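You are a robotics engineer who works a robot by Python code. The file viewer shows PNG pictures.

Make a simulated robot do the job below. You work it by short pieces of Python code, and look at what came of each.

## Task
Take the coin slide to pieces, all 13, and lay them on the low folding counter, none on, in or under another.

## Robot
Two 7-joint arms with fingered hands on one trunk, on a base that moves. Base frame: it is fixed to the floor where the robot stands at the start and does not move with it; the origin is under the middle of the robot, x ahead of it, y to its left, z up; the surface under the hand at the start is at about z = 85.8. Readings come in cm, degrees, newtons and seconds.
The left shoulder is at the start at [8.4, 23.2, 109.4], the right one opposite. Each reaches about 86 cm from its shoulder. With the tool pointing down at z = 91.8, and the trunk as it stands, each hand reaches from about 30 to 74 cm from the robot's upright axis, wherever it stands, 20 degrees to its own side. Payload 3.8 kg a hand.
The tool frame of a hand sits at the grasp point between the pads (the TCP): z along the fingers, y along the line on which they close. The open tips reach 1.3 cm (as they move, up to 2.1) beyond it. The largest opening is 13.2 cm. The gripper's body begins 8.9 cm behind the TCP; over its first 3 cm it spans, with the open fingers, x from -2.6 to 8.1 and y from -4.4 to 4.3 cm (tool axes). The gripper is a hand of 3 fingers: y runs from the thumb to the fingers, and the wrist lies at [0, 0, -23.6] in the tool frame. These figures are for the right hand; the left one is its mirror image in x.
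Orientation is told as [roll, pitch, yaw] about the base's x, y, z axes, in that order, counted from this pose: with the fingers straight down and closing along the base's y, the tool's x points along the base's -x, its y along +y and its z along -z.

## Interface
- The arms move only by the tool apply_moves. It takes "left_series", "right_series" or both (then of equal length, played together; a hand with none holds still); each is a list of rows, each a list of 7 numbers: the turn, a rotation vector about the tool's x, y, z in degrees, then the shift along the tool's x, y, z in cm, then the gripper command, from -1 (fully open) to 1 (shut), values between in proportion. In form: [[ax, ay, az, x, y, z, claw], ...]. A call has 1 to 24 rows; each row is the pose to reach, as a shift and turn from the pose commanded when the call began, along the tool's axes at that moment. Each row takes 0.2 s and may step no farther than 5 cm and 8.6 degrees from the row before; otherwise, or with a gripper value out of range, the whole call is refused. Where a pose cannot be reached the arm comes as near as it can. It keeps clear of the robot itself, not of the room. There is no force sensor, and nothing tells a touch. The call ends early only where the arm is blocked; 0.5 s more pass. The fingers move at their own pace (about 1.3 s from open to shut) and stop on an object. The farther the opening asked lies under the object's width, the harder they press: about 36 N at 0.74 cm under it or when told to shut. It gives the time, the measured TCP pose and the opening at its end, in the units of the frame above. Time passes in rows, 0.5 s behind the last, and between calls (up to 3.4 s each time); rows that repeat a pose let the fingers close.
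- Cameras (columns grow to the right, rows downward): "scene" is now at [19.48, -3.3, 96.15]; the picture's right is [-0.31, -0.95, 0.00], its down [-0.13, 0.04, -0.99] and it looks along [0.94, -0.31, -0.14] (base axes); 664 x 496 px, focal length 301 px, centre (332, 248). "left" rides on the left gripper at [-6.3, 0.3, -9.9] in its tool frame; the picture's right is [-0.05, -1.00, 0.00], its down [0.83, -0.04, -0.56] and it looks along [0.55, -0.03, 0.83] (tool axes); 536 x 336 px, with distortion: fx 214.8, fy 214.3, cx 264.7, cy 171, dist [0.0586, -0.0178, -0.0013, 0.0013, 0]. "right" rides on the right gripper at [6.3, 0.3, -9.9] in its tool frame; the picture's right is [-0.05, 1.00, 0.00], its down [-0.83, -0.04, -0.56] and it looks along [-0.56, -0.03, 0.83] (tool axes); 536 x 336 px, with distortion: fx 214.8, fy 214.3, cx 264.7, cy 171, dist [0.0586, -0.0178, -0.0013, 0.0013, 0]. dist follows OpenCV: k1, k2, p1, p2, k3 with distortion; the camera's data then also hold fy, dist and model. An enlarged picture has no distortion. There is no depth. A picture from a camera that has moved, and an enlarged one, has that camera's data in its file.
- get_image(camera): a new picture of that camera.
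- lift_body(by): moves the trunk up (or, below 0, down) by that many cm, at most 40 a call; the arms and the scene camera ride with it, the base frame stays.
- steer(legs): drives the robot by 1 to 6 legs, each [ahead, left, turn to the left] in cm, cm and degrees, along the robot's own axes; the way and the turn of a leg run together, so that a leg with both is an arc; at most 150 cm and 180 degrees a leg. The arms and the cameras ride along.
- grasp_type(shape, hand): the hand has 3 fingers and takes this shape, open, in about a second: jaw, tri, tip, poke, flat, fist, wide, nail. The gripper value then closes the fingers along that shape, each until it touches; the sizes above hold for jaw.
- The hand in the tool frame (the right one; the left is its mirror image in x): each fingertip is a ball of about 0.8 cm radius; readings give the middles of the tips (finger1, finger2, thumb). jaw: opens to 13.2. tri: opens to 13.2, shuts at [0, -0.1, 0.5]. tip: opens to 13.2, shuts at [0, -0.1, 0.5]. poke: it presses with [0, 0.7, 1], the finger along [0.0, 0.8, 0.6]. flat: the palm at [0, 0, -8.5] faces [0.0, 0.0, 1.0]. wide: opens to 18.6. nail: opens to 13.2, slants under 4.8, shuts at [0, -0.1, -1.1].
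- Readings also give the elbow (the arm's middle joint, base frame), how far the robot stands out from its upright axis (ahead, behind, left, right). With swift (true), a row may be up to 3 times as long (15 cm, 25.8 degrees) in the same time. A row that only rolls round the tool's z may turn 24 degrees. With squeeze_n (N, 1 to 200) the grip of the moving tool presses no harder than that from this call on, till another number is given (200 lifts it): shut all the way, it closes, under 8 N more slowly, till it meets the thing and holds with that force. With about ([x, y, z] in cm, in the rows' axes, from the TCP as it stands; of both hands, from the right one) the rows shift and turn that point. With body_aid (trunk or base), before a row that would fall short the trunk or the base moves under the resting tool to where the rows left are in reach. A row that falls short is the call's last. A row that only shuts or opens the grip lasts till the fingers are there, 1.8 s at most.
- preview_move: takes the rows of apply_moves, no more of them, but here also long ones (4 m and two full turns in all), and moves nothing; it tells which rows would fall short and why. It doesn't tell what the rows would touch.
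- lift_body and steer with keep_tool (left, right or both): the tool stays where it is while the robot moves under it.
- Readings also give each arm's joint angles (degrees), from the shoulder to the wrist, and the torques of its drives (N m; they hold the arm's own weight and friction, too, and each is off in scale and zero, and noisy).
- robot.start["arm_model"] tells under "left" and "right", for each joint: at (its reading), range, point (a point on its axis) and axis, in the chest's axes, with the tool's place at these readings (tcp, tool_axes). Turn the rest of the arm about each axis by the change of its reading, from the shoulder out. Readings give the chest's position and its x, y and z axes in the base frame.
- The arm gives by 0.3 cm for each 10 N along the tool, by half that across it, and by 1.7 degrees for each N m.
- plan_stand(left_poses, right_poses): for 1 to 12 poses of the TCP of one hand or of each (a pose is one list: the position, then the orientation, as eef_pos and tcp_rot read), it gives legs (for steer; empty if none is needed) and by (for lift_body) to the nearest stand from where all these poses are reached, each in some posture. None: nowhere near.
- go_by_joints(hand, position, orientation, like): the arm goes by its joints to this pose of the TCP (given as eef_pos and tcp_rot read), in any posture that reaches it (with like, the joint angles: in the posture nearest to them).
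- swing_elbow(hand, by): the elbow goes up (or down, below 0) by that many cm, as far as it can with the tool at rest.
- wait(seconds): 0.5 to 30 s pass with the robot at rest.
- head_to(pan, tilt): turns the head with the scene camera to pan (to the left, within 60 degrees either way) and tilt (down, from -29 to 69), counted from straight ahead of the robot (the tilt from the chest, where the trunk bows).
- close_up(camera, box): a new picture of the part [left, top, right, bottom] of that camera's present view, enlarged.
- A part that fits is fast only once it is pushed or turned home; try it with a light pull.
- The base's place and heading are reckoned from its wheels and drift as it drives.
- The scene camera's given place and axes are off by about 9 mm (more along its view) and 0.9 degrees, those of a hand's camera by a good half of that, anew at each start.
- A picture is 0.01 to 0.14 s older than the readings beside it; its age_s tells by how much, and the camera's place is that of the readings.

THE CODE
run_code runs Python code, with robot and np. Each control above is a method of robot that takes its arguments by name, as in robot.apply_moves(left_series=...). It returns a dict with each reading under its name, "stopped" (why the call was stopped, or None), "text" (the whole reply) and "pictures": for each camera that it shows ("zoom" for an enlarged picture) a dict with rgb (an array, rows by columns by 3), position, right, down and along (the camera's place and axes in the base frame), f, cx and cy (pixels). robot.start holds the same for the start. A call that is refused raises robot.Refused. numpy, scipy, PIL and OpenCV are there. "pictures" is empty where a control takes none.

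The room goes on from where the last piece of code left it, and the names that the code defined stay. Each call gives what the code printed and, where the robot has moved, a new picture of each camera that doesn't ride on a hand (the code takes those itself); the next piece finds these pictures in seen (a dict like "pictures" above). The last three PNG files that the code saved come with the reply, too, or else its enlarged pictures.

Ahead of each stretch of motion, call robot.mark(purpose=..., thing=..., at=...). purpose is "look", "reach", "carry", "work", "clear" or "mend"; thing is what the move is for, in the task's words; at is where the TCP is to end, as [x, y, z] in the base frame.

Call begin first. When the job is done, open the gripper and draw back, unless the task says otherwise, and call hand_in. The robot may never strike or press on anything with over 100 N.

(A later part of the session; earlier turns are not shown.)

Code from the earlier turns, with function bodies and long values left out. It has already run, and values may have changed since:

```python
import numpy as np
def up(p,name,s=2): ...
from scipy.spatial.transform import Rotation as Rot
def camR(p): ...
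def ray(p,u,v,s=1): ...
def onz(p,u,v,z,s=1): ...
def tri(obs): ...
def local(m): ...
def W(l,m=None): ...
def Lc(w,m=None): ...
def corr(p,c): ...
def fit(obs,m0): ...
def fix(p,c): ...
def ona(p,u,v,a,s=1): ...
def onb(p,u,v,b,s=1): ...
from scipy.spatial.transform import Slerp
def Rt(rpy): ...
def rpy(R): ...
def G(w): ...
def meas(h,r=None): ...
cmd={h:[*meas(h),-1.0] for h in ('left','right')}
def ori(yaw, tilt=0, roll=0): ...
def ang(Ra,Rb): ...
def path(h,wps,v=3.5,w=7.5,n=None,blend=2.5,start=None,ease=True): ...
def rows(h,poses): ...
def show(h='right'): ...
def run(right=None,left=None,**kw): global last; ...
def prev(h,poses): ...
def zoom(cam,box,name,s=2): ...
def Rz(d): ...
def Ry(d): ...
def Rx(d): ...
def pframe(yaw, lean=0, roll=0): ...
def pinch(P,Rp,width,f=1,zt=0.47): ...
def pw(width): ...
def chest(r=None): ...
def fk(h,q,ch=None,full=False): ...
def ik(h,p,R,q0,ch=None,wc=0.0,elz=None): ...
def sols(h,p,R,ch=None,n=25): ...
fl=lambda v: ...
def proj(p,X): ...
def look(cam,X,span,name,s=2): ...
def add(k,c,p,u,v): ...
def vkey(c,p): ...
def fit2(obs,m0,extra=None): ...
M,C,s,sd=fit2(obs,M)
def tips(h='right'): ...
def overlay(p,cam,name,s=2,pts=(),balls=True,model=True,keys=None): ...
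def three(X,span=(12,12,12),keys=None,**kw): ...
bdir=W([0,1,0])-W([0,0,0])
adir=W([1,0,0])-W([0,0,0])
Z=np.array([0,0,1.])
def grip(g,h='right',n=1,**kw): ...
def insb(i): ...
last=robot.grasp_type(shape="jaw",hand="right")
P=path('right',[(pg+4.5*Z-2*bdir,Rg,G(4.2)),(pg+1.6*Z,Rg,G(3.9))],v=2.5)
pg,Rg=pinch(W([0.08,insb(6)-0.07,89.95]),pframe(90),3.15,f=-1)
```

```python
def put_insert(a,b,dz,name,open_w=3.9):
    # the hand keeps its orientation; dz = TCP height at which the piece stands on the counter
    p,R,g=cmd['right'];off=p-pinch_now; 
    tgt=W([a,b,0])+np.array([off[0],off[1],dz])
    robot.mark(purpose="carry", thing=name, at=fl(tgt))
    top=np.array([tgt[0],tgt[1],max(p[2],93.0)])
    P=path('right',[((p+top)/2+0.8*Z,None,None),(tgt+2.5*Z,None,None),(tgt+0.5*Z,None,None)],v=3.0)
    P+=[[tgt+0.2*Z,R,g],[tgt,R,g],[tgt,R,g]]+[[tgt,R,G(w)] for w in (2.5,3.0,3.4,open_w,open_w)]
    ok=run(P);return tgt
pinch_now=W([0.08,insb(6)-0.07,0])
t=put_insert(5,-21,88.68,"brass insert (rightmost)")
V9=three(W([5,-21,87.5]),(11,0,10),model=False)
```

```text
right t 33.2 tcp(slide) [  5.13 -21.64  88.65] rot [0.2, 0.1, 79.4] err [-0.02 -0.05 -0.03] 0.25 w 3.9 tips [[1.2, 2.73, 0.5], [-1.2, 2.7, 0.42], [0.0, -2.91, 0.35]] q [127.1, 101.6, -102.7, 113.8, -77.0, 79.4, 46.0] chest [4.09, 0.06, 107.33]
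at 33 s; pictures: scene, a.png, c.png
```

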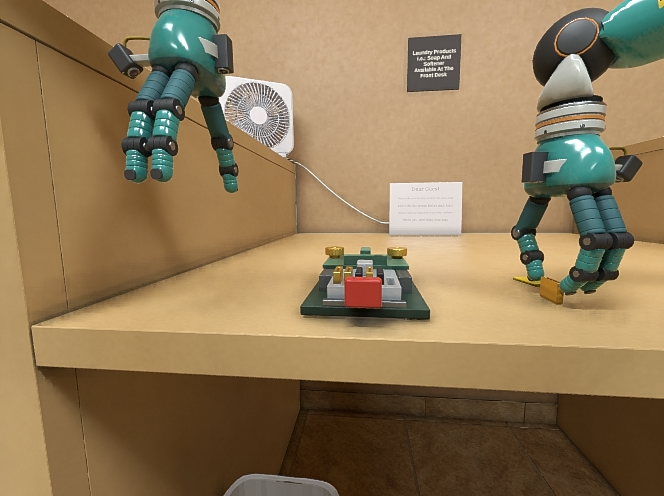

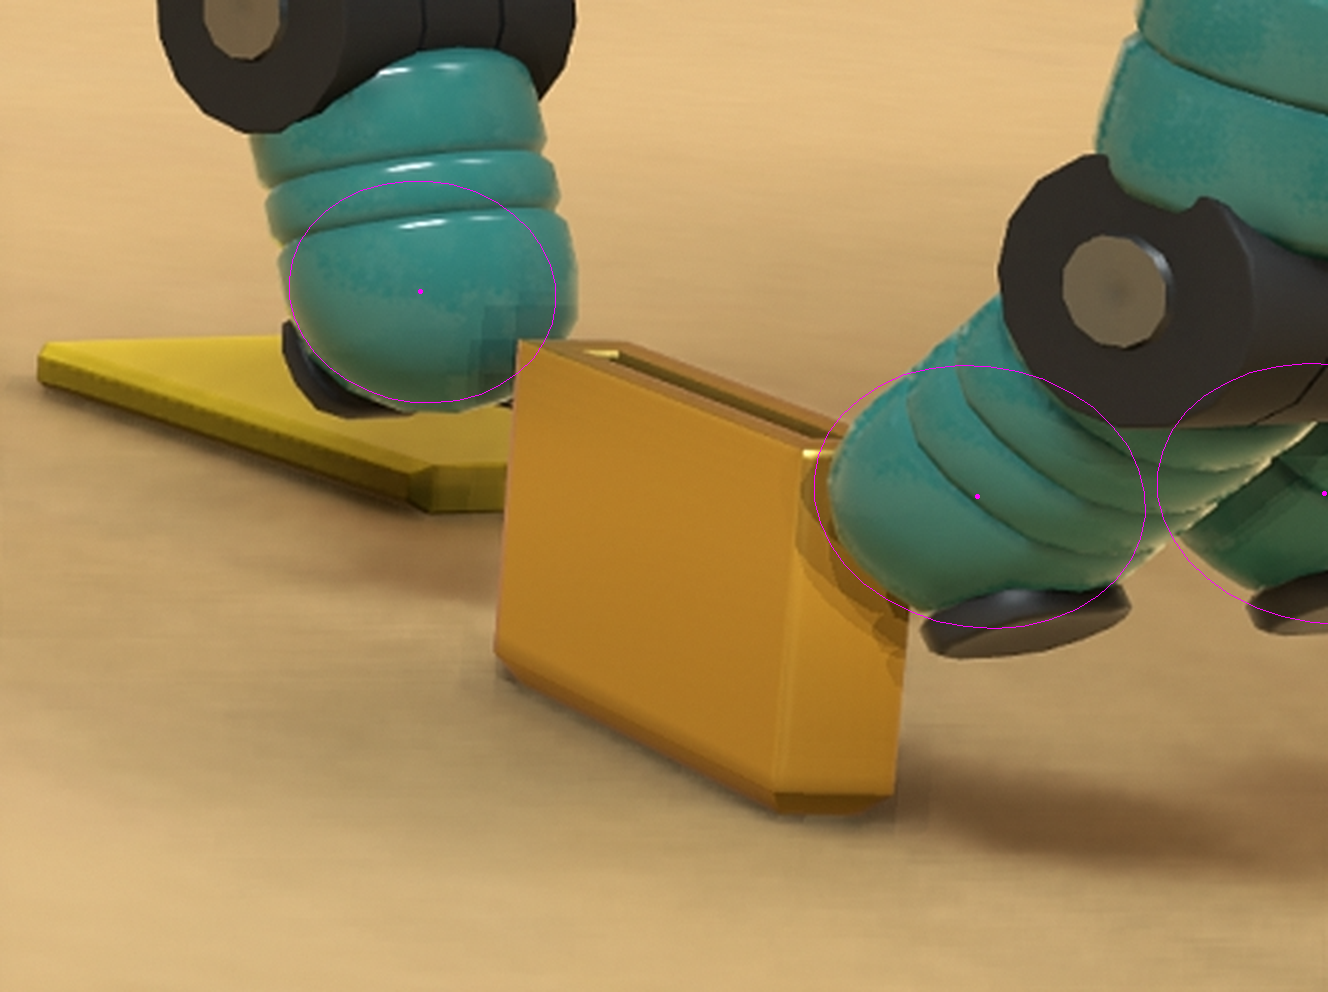

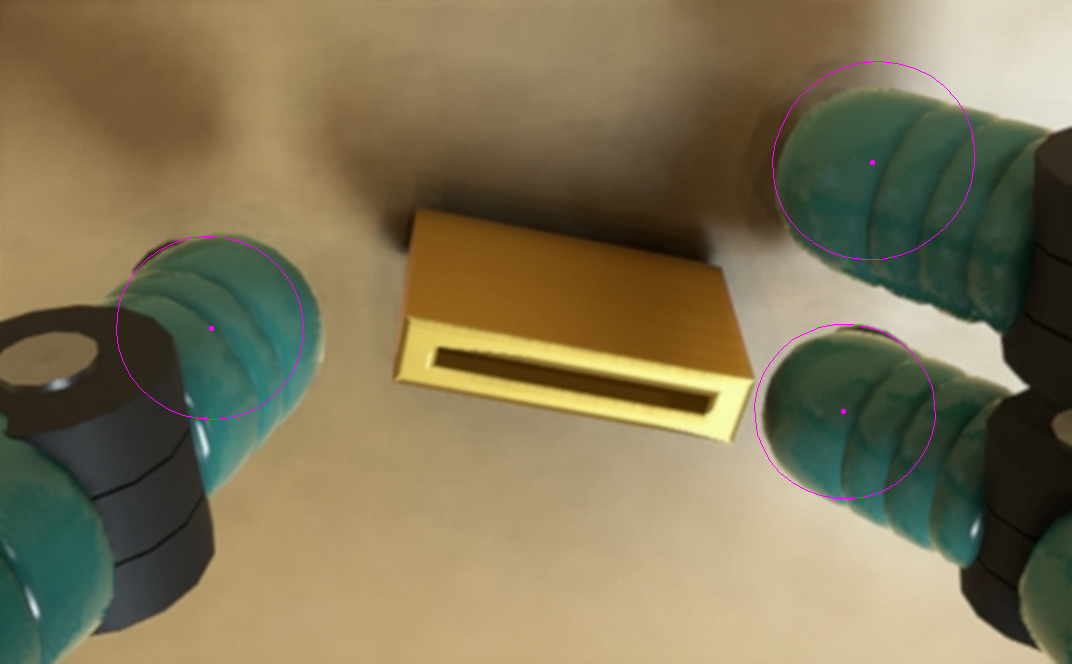

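```python
def ins_pose(i,f,bias=0,dphi=0,z=89.9,da=0.05):
    P=W([da,insb(i)+bias,z]);Rp=Rz(dphi)@pframe(90)
    return (*pinch(P,Rp,3.15,f=f),P)
pg,Rg,pinch_now=ins_pose(5,-1,bias=-0.17,dphi=-2.5)
robot.mark(purpose="reach", thing="black insert (right)", at=fl(pg))
p=cmd['right'][0]
run(path('right',[(p+2.2*Z-0.2*adir,None,G(4.1)),(W([3,-12,93.4]),None,G(3.9)),(pg+2.8*Z,Rg,G(3.7)),(pg+1.4*Z,Rg,G(3.7))],v=3,blend=2))
print([Lc(t) for t in tips()])
V6=three(W([0,-1.7,90.8]),(8,10,10))
```

```text
right t 35.6 tcp(slide) [ 0.21 -2.48 91.72] rot [0.0, 0.1, 76.9] err [ 0.02 -0.09 -0.05] 0.16 w 3.78 tips [[1.2, 2.73, 0.5], [-1.2, 2.7, 0.42], [0.03, -2.76, 0.37]] q [134.9, 72.5, -100.4, 110.1, -70.6, 78.1, 74.0] chest [4.1, 0.05, 107.33]
[array([-2.21, -4.23, 91.22]), array([-2.69, -1.88, 91.3 ]), array([ 2.91, -1.93, 91.35])]
at 36 s; pictures: scene, a.png, b.png, c.png
```

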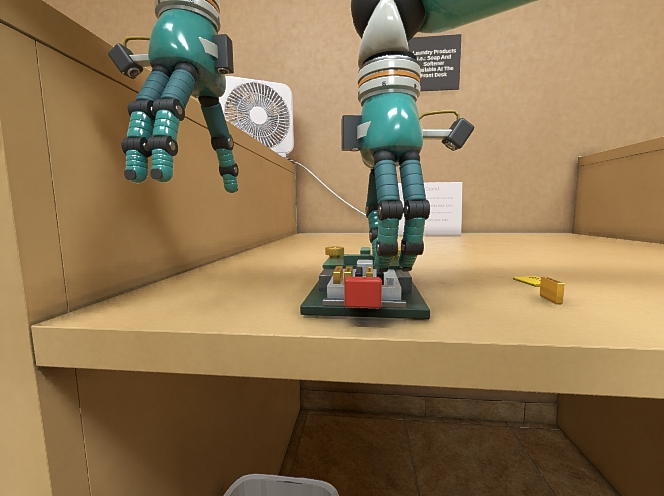

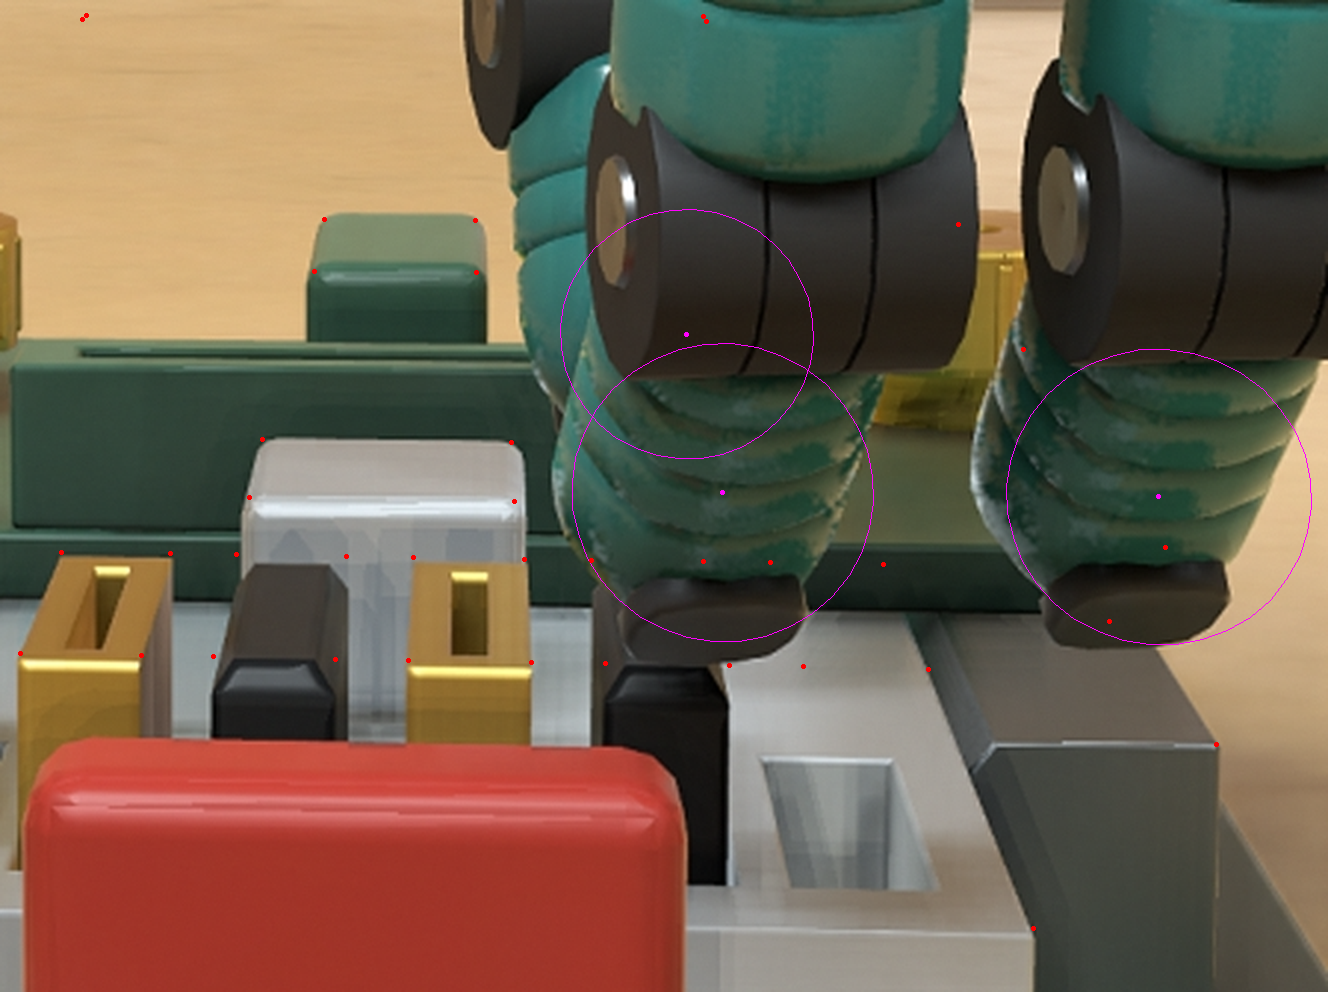

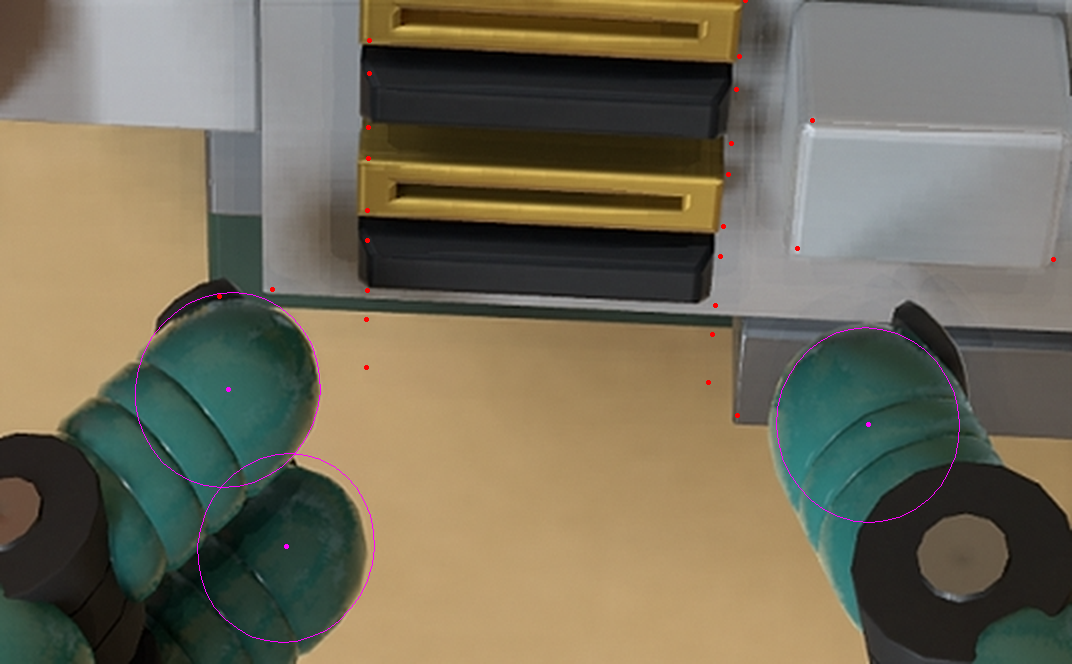

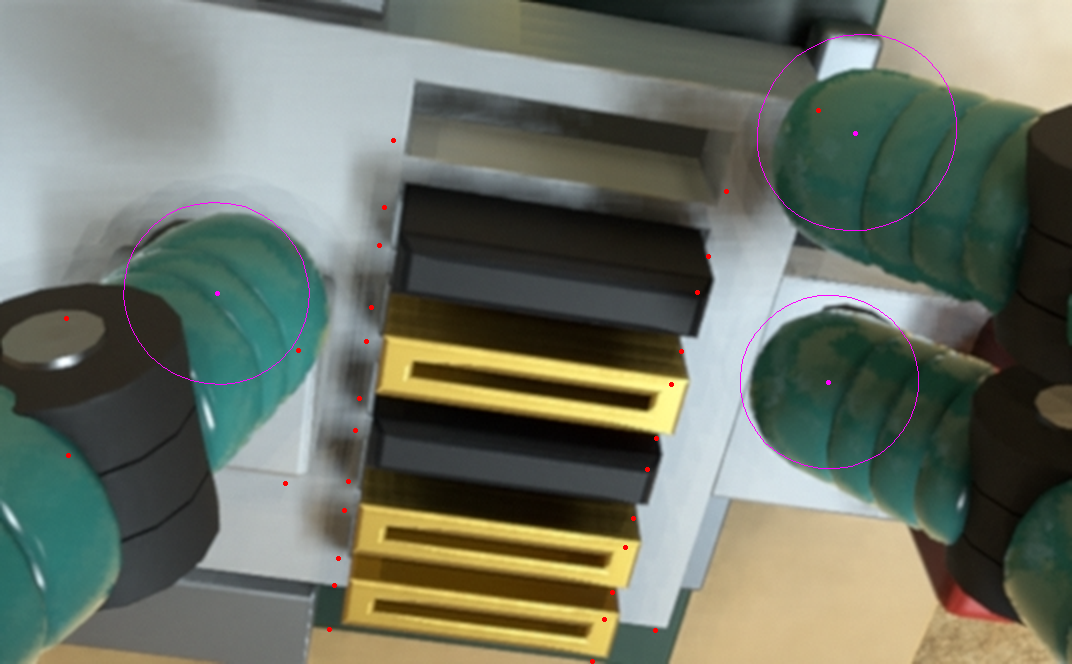

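```python
def ins_pose(i,f,bias=0,dphi=0,z=89.8,da=0.05,roll=-2.0):
    P=W([da,insb(i)+bias,z]);Rp=Rz(dphi)@pframe(90,0,roll)
    return (*pinch(P,Rp,3.15,f=f),P)
pg,Rg,pinch_now=ins_pose(5,-1,bias=-0.24,dphi=-2.5)
run(path('right',[(pg,Rg,G(3.6))],v=0.8))
print([Lc(t) for t in tips()])
grip(G(1.8),squeeze_n=6)
print([Lc(t) for t in tips()])
robot.mark(purpose="carry", thing="black insert (right)", at=fl(W([-2.5,-21.6,88.6])))
run(path('right',[(pg+3.0*Z,None,None)],v=0.8))
print([Lc(t) for t in tips()])
V8=three(W([0,-1.7,91.0]),(10,11,11))
```

```text
right t 36.6 tcp(slide) [ 0.07 -2.55 90.32] rot [1.7, -0.3, 77.0] err [-0.11 -0.02  0.05] 0.39 w 3.67 tips [[1.14, 2.61, 0.48], [-1.2, 2.7, 0.42], [-0.06, -2.72, 0.42]] q [132.7, 72.4, -100.6, 109.4, -70.3, 76.8, 72.7] chest [4.08, 0.06, 107.33]
[array([-2.25, -4.22, 89.91]), array([-2.83, -1.95, 89.99]), array([ 2.7 , -1.91, 89.82])]
right t 37.9 tcp(slide) [ 0.05 -2.53 90.28] rot [1.9, -0.3, 77.0] err [-0.12 -0.    0.01] 0.31 w 2.57 tips [[1.23, 1.69, 0.46], [-1.21, 2.39, 0.41], [0.06, -2.14, 0.42]] q [132.7, 72.3, -100.6, 109.3, -70.2, 76.8, 72.6] chest [4.09, 0.06, 107.33]
[array([-1.35, -4.1 , 89.87]), array([-2.55, -1.86, 89.96]), array([ 2.14, -2.13, 89.79])]
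right t 39.6 tcp(slide) [ 0.2  -2.57 93.31] rot [2.0, -0.4, 77.0] err [-0.   -0.1   0.04] 0.26 w 2.56 tips [[1.23, 1.69, 0.46], [-1.21, 2.39, 0.41], [0.06, -2.14, 0.42]] q [135.1, 73.0, -98.7, 108.1, -67.7, 80.6, 71.8] chest [4.1, 0.06, 107.33]
[array([-1.2 , -4.13, 92.9 ]), array([-2.4 , -1.9 , 92.99]), array([ 2.29, -2.17, 92.82])]
at 40 s; pictures: scene, a.png, b.png, c.png
```

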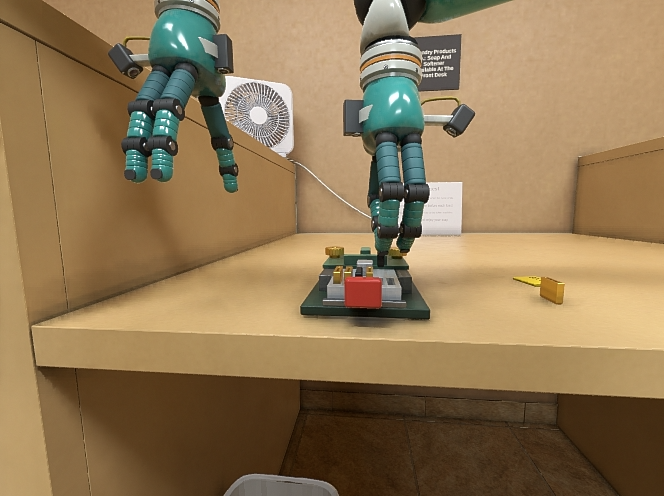

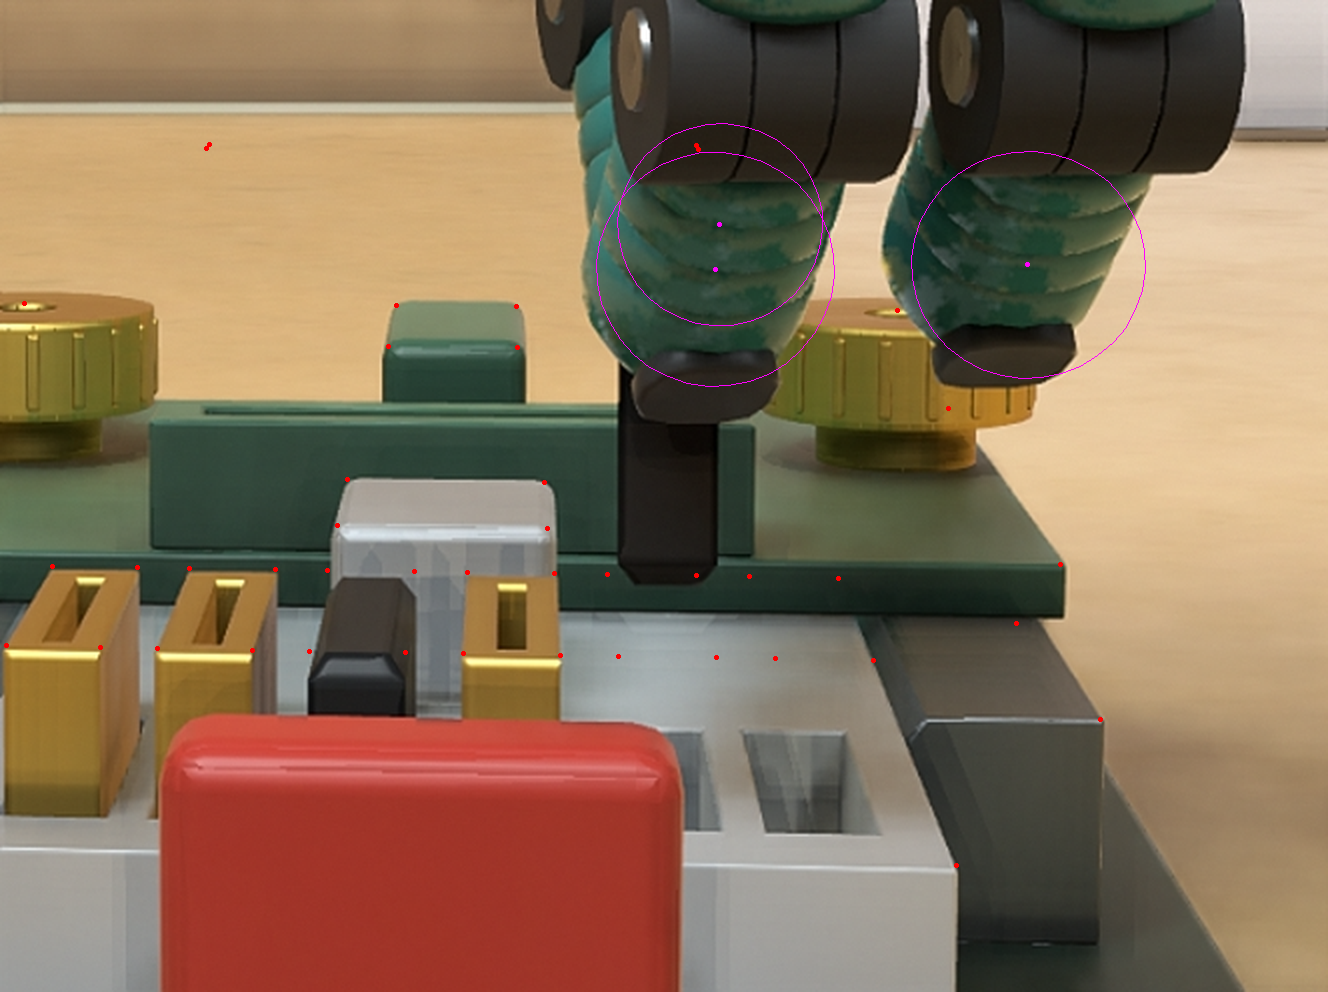

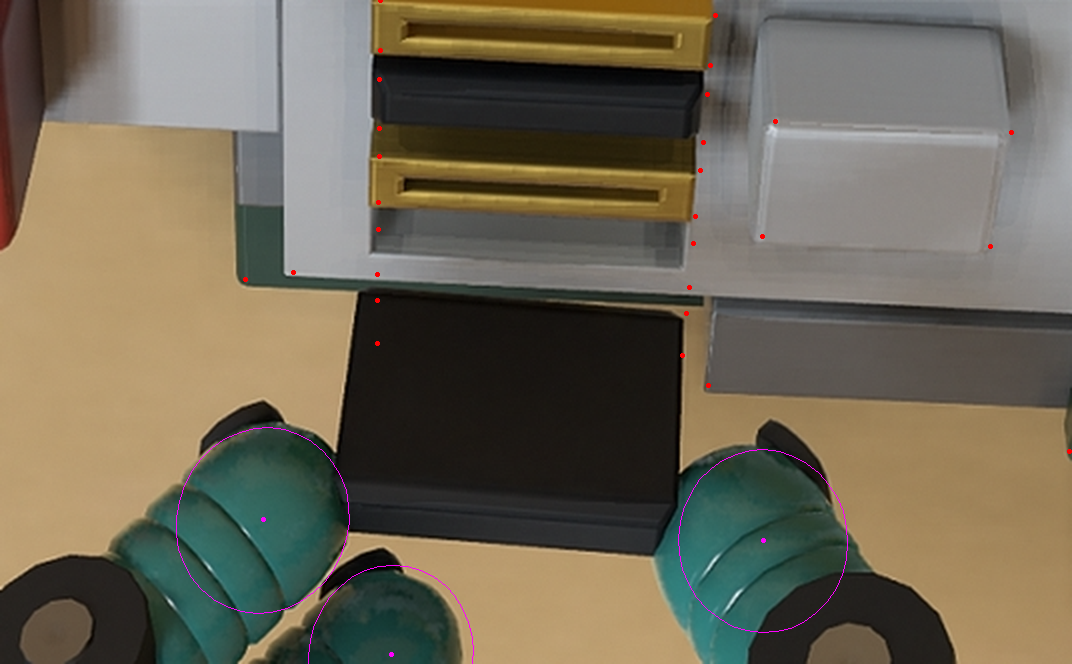

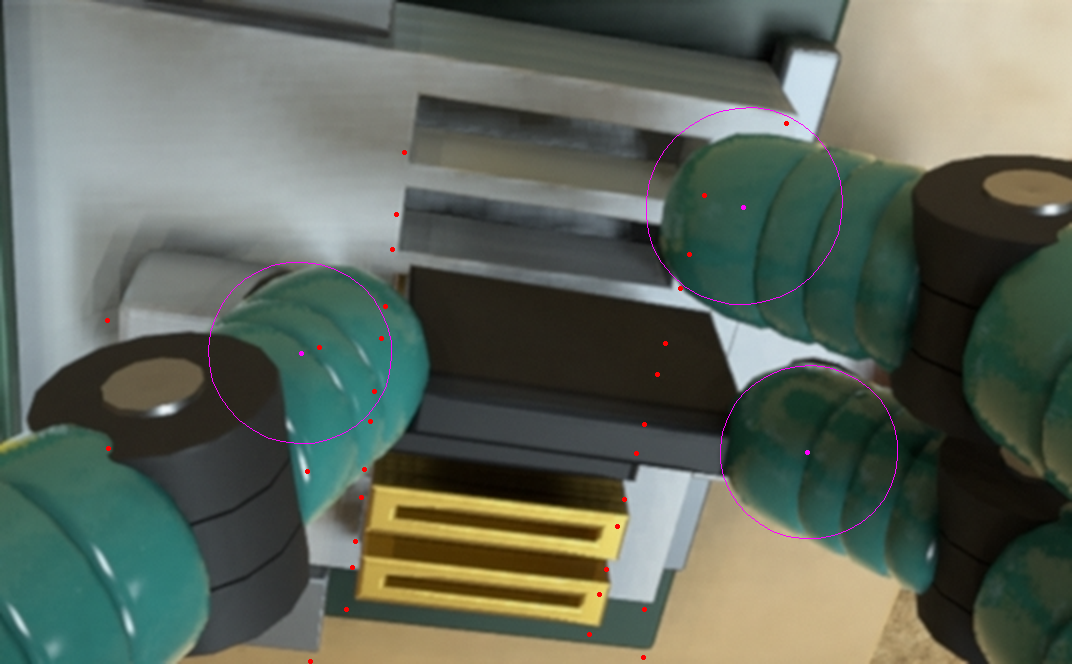

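```python
t=put_insert(-2.5,-21,pg[2]-1.74,"black insert (right)",open_w=4.2)
def to_insert(name,hz=1.4):
    robot.mark(purpose="reach", thing=name, at=fl(pg))
    p,R,_=cmd['right'];mid=(p+pg)/2;mid[2]=93.8
    Rm=Slerp([0,1],Rot.from_matrix([R,Rg]))(0.55).as_matrix()
    run(path('right',[(p+2.4*Z-0.15*adir,None,G(4.2)),(mid,Rm,G(3.9)),(pg+2.8*Z,Rg,G(3.7)),(pg+hz*Z,Rg,G(3.7))],v=3,blend=2))
    print([Lc(t) for t in tips()])
pg,Rg,pinch_now=ins_pose(1,+1,bias=-0.05,z=89.85,roll=-1)
to_insert("brass insert (leftmost)")
V6=three(W([0,2.7,90.8]),(8,10,10))
```

```text
right t 43.9 tcp(slide) [ -2.46 -21.66  88.47] rot [1.9, -0.3, 77.0] err [-0.09 -0.03 -0.06] 0.31 w 4.24 tips [[1.18, 2.77, 0.52], [-1.24, 2.89, 0.51], [0.02, -2.98, 0.33]] q [127.8, 107.9, -102.0, 128.9, -77.2, 80.0, 57.4] chest [4.12, 0.14, 107.54]
right t 46.8 tcp(slide) [ 0.16  3.25 91.77] rot [0.9, 0.3, 49.9] err [-0.03 -0.02  0.05] 0.14 w 3.85 tips [[1.18, 2.74, 0.56], [-1.21, 2.73, 0.45], [0.01, -2.89, 0.46]] q [135.2, 62.5, -100.4, 101.3, -67.8, 77.3, 101.6] chest [4.14, 0.07, 107.47]
[array([-2.8 ,  2.81, 91.26]), array([-2.18,  5.11, 91.36]), array([ 2.94,  2.5 , 91.26])]
at 47 s; pictures: scene, a.png, b.png, c.png
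```

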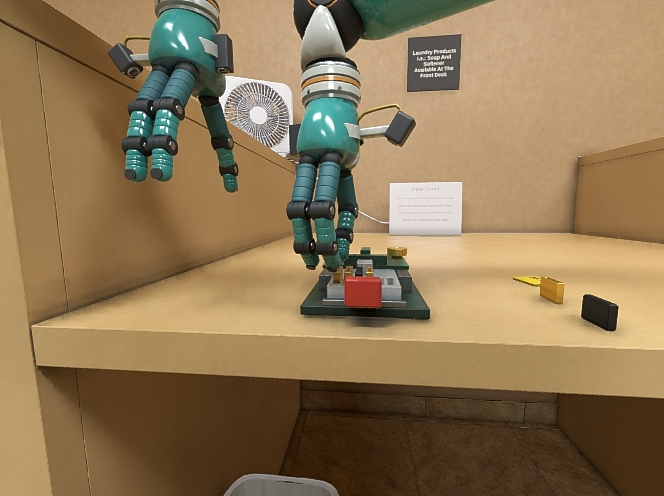

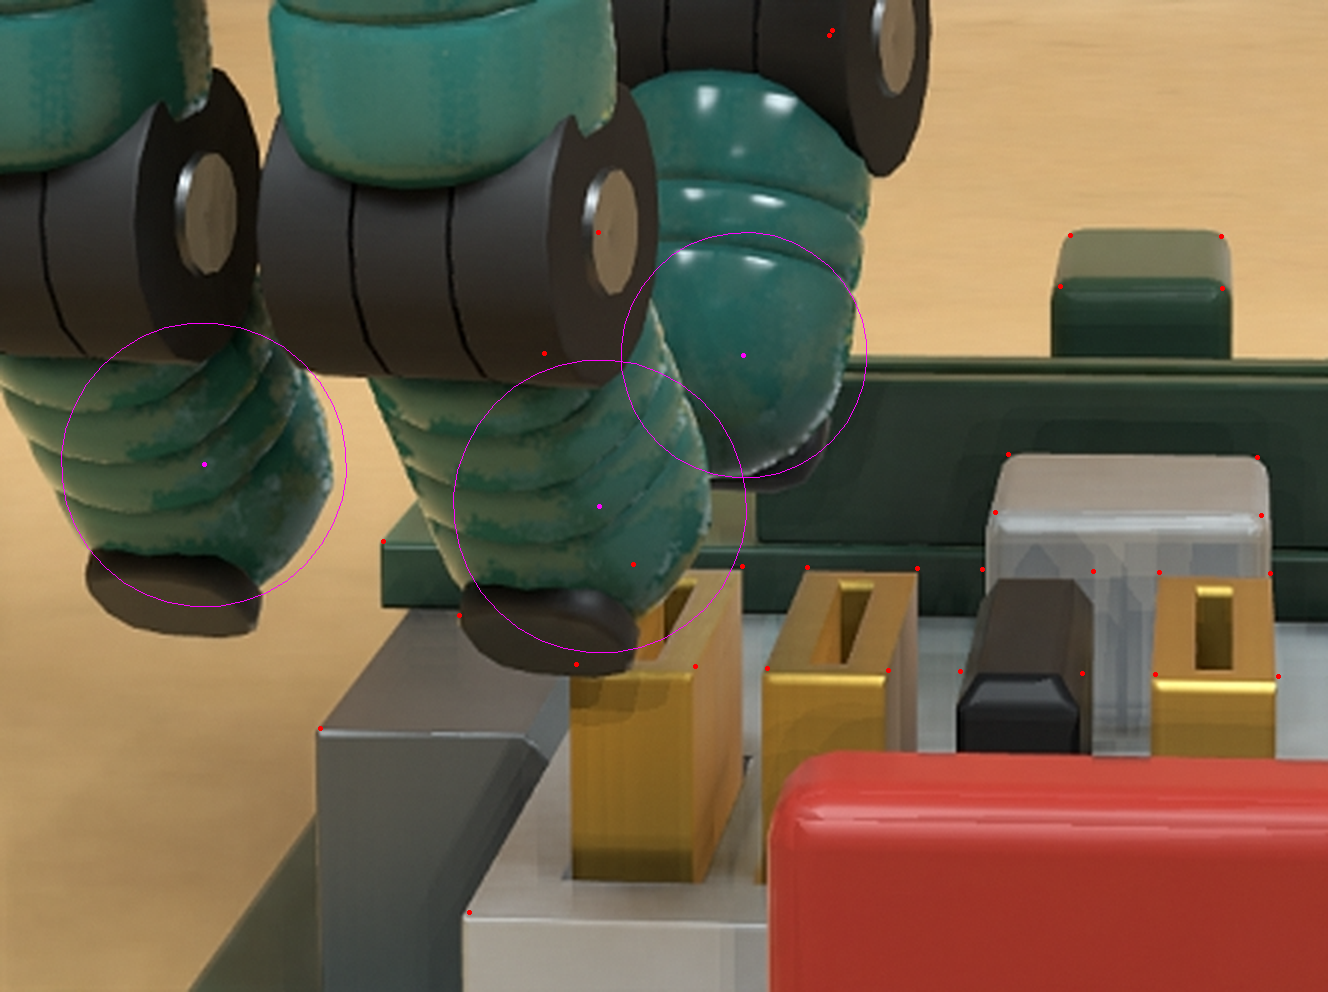

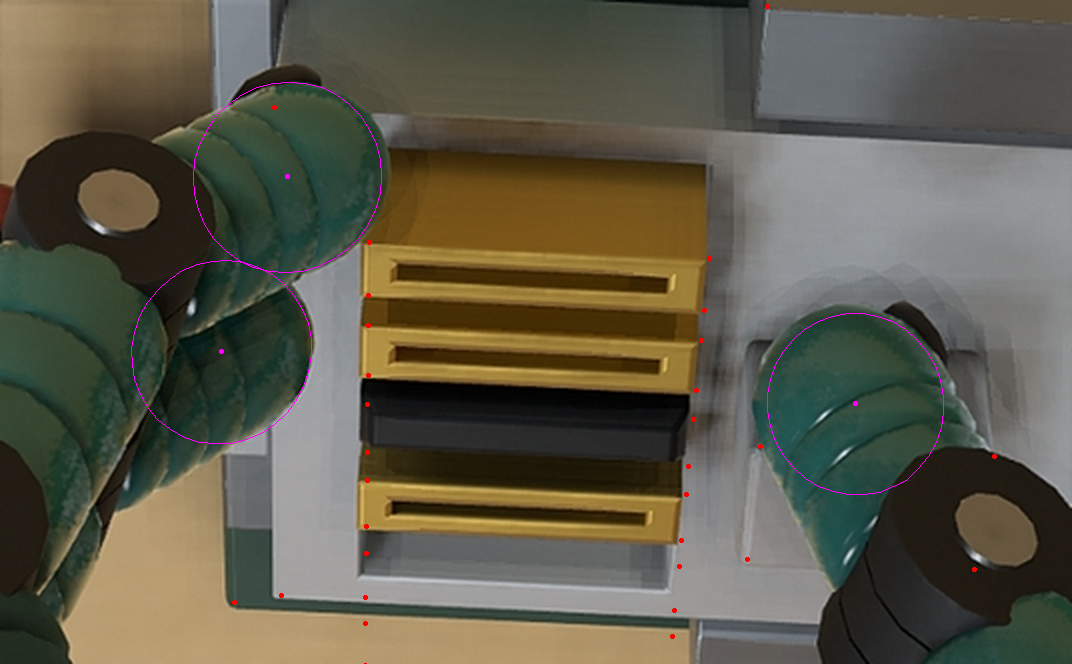

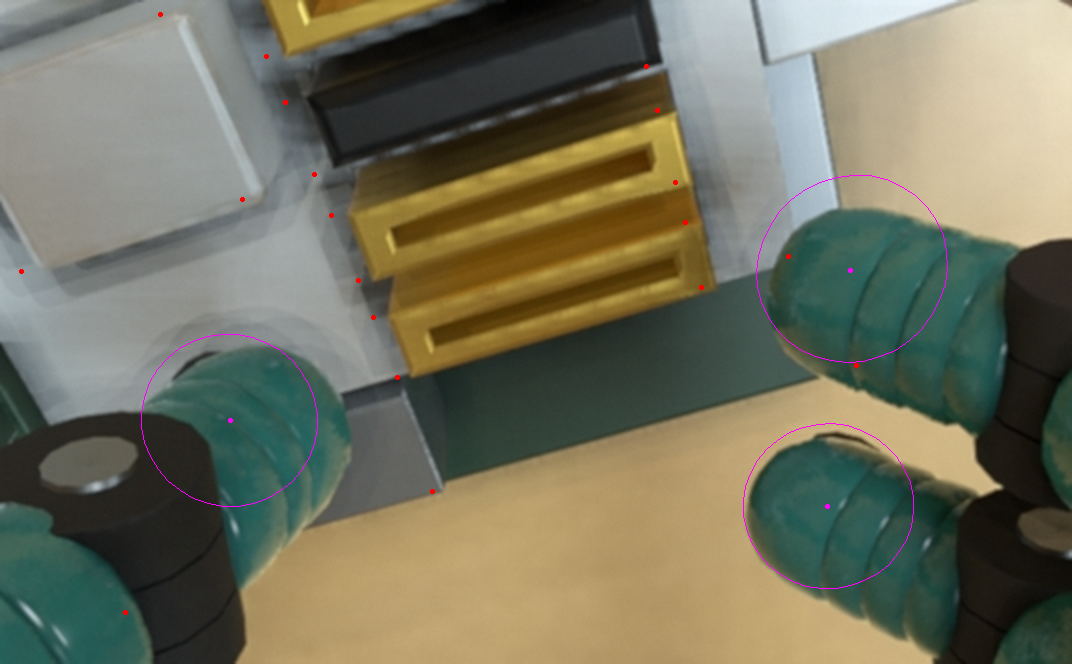

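```python
def take(name,f,dest):
    run(path('right',[(pg,Rg,G(3.6))],v=0.8))
    grip(G(1.8),squeeze_n=6)
    print([Lc(t) for t in tips()])
    robot.mark(purpose="carry", thing=name, at=fl(dest))
    run(path('right',[(pg+3.0*Z,None,None)],v=0.9))
    T=np.array(last['right_fingertips']);d=np.linalg.norm(T[0 if f>0 else 1]-T[2]);print('pinch span',d)
    return 4.35<d<5.0
ok=take("brass insert (leftmost)",1,W([5,-16,88.6]))
if ok:
    t=put_insert(5,-16.5,pg[2]-1.74,"brass insert (leftmost)",open_w=4.2)
    pg,Rg,pinch_now=ins_pose(2,+1,bias=0.05,dphi=2.5,z=89.85,roll=-1)
    to_insert("brass insert (second from left)")
V6=three(W([0,1.7,90.8]),(8,10,10))
```

```text
right t 47.8 tcp(slide) [ 0.26  3.27 90.24] rot [0.9, 0.3, 50.0] err [ 0.07 -0.05 -0.08] 0.08 w 3.71 tips [[1.24, 2.58, 0.61], [-1.21, 2.73, 0.45], [-0.06, -2.7, 0.37]] q [133.8, 62.2, -100.8, 101.8, -69.1, 75.9, 102.1] chest [4.14, 0.06, 107.47]
right t 49.1 tcp(slide) [ 0.27  3.26 90.24] rot [0.9, 0.3, 49.9] err [ 0.08 -0.06 -0.08] 0.14 w 2.54 tips [[1.21, 2.17, 0.55], [-1.21, 1.53, 0.43], [0.0, -2.04, 0.4]] q [133.8, 62.2, -100.8, 101.8, -69.1, 75.9, 102.1] chest [4.14, 0.06, 107.47]
[array([-2.14,  2.64, 89.73]), array([-0.9 ,  4.82, 89.83]), array([ 2.24,  2.74, 89.81])]
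right t 50.7 tcp(slide) [ 0.2   3.29 93.32] rot [0.9, 0.3, 49.9] err [0.03 0.   0.  ] 0.14 w 2.47 tips [[1.21, 2.17, 0.55], [-1.21, 1.53, 0.43], [0.0, -2.04, 0.4]] q [136.3, 62.7, -100.0, 100.7, -66.6, 78.7, 101.1] chest [4.14, 0.04, 107.55]
pinch span 4.383001254848097
right t 55.0 tcp(slide) [  5.13 -15.93  88.53] rot [0.9, 0.3, 49.9] err [-0.01 -0.01 -0.05] 0.14 w 4.17 tips [[1.17, 2.94, 0.48], [-1.21, 2.87, 0.47], [0.01, -2.94, 0.41]] q [128.8, 92.2, -104.0, 111.3, -75.0, 77.5, 81.7] chest [4.15, 0.04, 107.5]
right t 57.4 tcp(slide) [ 0.13  2.37 91.71] rot [1.0, 0.1, 52.2] err [ 0.01  0.09 -0.01] 0.35 w 3.69 tips [[1.24, 2.7, 0.55], [-1.15, 2.74, 0.6], [0.05, -2.85, 0.43]] q [135.8, 64.3, -101.2, 103.0, -67.9, 76.8, 99.1] chest [4.1, 0.08, 107.27]
[array([-2.78,  1.75, 91.21]), array([-2.31,  4.09, 91.16]), array([ 2.89,  1.71, 91.23])]
at 57 s; pictures: scene, a.png, b.png, c.png
```

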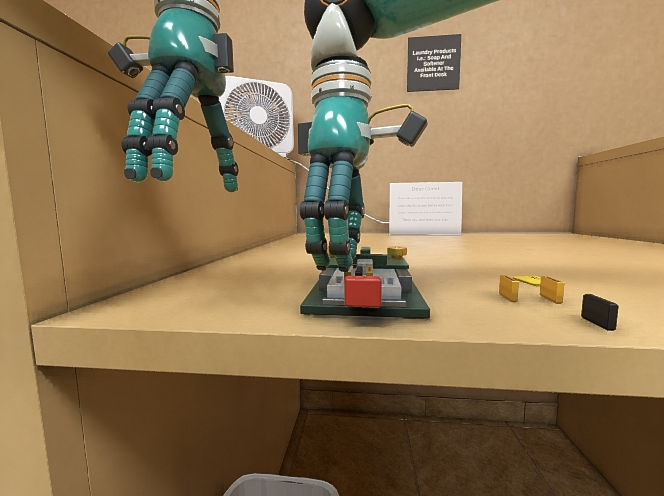

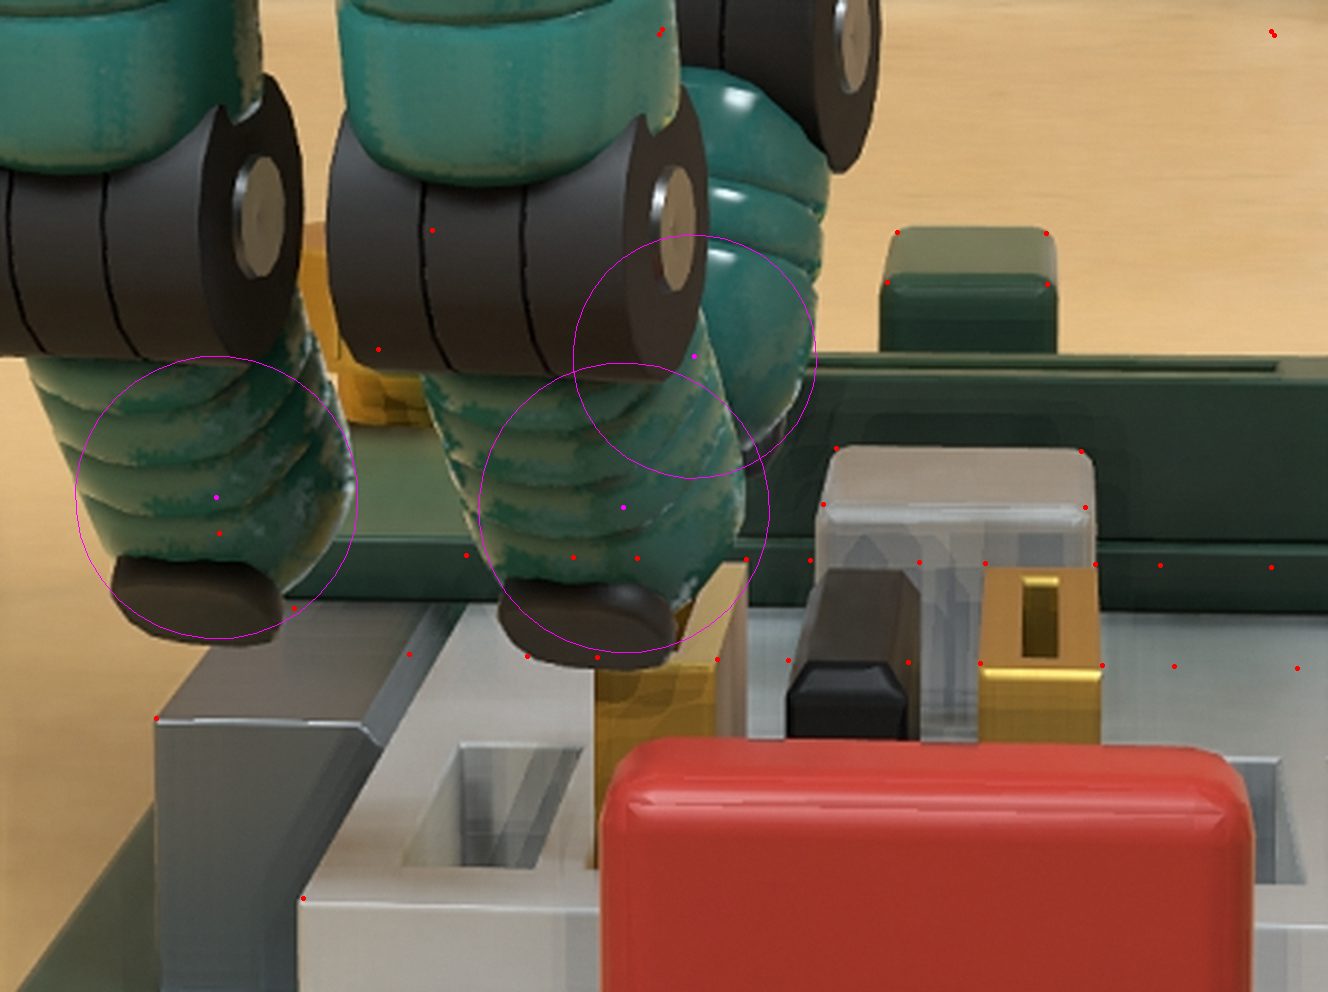

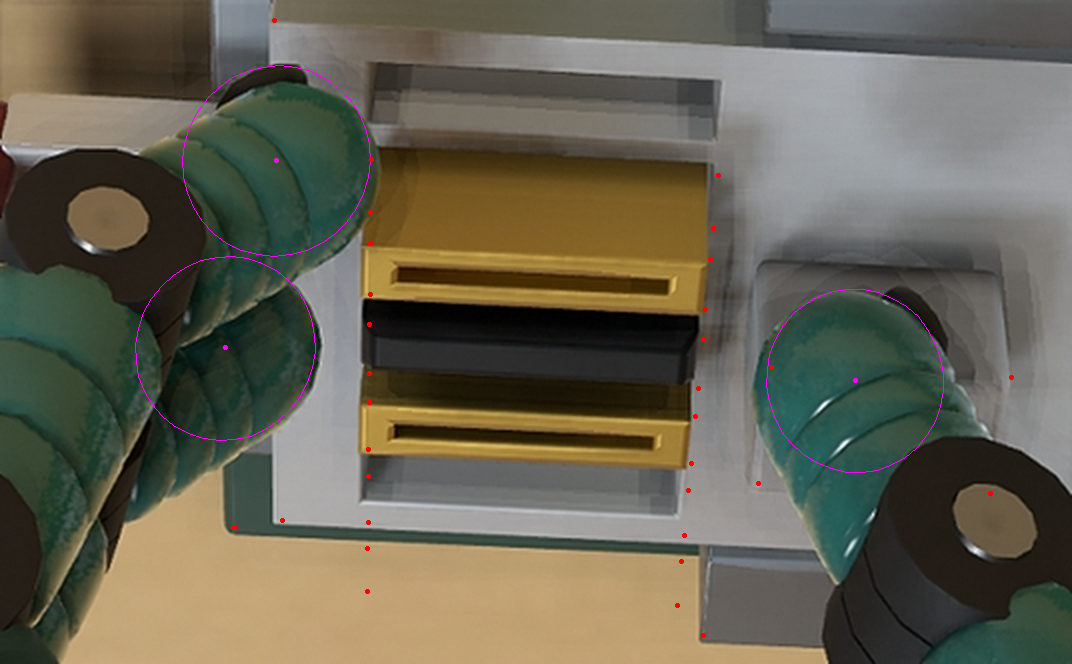

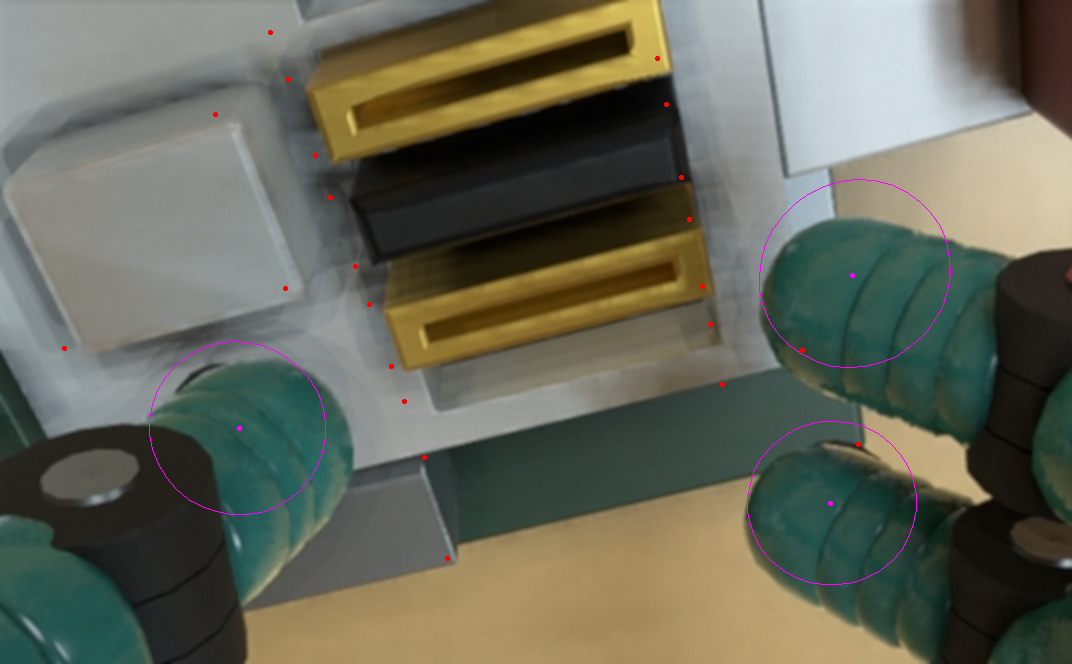

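```python
ok=take("brass insert (second from left)",1,W([-2.5,-16,88.6]))
if ok:
    t=put_insert(-2.5,-16.5,pg[2]-1.74,"brass insert (second from left)",open_w=4.2)
    R4=Rz(14)@pframe(90)
    p4=W([-0.1,insb(4)-0.1,90.95])-R4@np.array([-0.6,-0.03,0.47])
    robot.mark(purpose="reach", thing="brass insert (middle)", at=fl(p4))
    p,R,_=cmd['right'];mid=(p+p4)/2;mid[2]=93.8
    run(path('right',[(p+2.4*Z-0.15*adir,None,G(4.2)),(mid,Slerp([0,1],Rot.from_matrix([R,R4]))(0.55).as_matrix(),G(3)),(p4+2.2*Z,R4,G(1.6)),(p4+0.8*Z,R4,G(1.6))],v=3,blend=2))
    print([Lc(t) for t in tips()])
V6=three(W([0,-0.6,90.9]),(7,8,8))
```

```text
right t 58.5 tcp(slide) [ 0.15  2.35 90.38] rot [1.0, 0.1, 52.3] err [0.02 0.06 0.06] 0.26 w 3.69 tips [[1.24, 2.7, 0.55], [-1.15, 2.74, 0.6], [0.05, -2.85, 0.43]] q [134.4, 64.0, -101.6, 103.7, -69.2, 75.3, 99.7] chest [4.1, 0.08, 107.27]
right t 59.4 tcp(slide) [ 0.22  2.26 90.41] rot [1.0, 0.1, 52.2] err [ 0.04 -0.05  0.09] 0.35 w 2.48 tips [[1.29, 2.31, 0.71], [-1.21, 1.87, 0.48], [-0.04, -2.08, 0.47]] q [134.4, 64.0, -101.6, 103.6, -69.2, 75.3, 99.6] chest [4.11, 0.07, 107.27]
[array([-2.33,  1.5 , 89.74]), array([-1.36,  3.85, 89.96]), array([ 2.25,  1.85, 89.9 ])]
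right t 61.0 tcp(slide) [ 0.15  2.46 93.24] rot [1.0, 0.0, 52.3] err [ 0.06  0.16 -0.08] 0.33 w 2.41 tips [[1.18, 2.41, 0.56], [-1.26, 1.57, 0.36], [-0.08, -1.97, 0.42]] q [136.7, 64.7, -99.9, 102.4, -66.8, 78.9, 98.7] chest [4.1, 0.07, 107.27]
pinch span 4.559780696480917
right t 65.1 tcp(slide) [ -2.4  -15.8   88.63] rot [1.0, 0.4, 52.2] err [0.04 0.1  0.05] 0.35 w 3.96 tips [[1.18, 2.92, 0.55], [-1.25, 2.85, 0.54], [-0.04, -3.01, 0.55]] q [131.5, 97.2, -104.0, 127.7, -76.7, 77.5, 91.3] chest [4.15, -0.05, 107.48]
right t 67.4 tcp(slide) [ 0.01 -1.14 92.19] rot [-0.2, -0.1, 78.7] err [ 0.04  0.09 -0.03] 0.23 w 1.71 tips [[1.22, 1.47, 0.48], [-1.19, 1.41, 0.5], [0.02, -1.49, 0.24]] q [134.1, 70.8, -99.0, 109.0, -70.5, 78.3, 73.1] chest [4.05, 0.04, 107.55]
[array([-1.12, -2.67, 91.7 ]), array([-1.64, -0.32, 91.69]), array([ 1.46, -0.79, 91.96])]
at 67 s; pictures: scene, a.png, b.png, c.png
```

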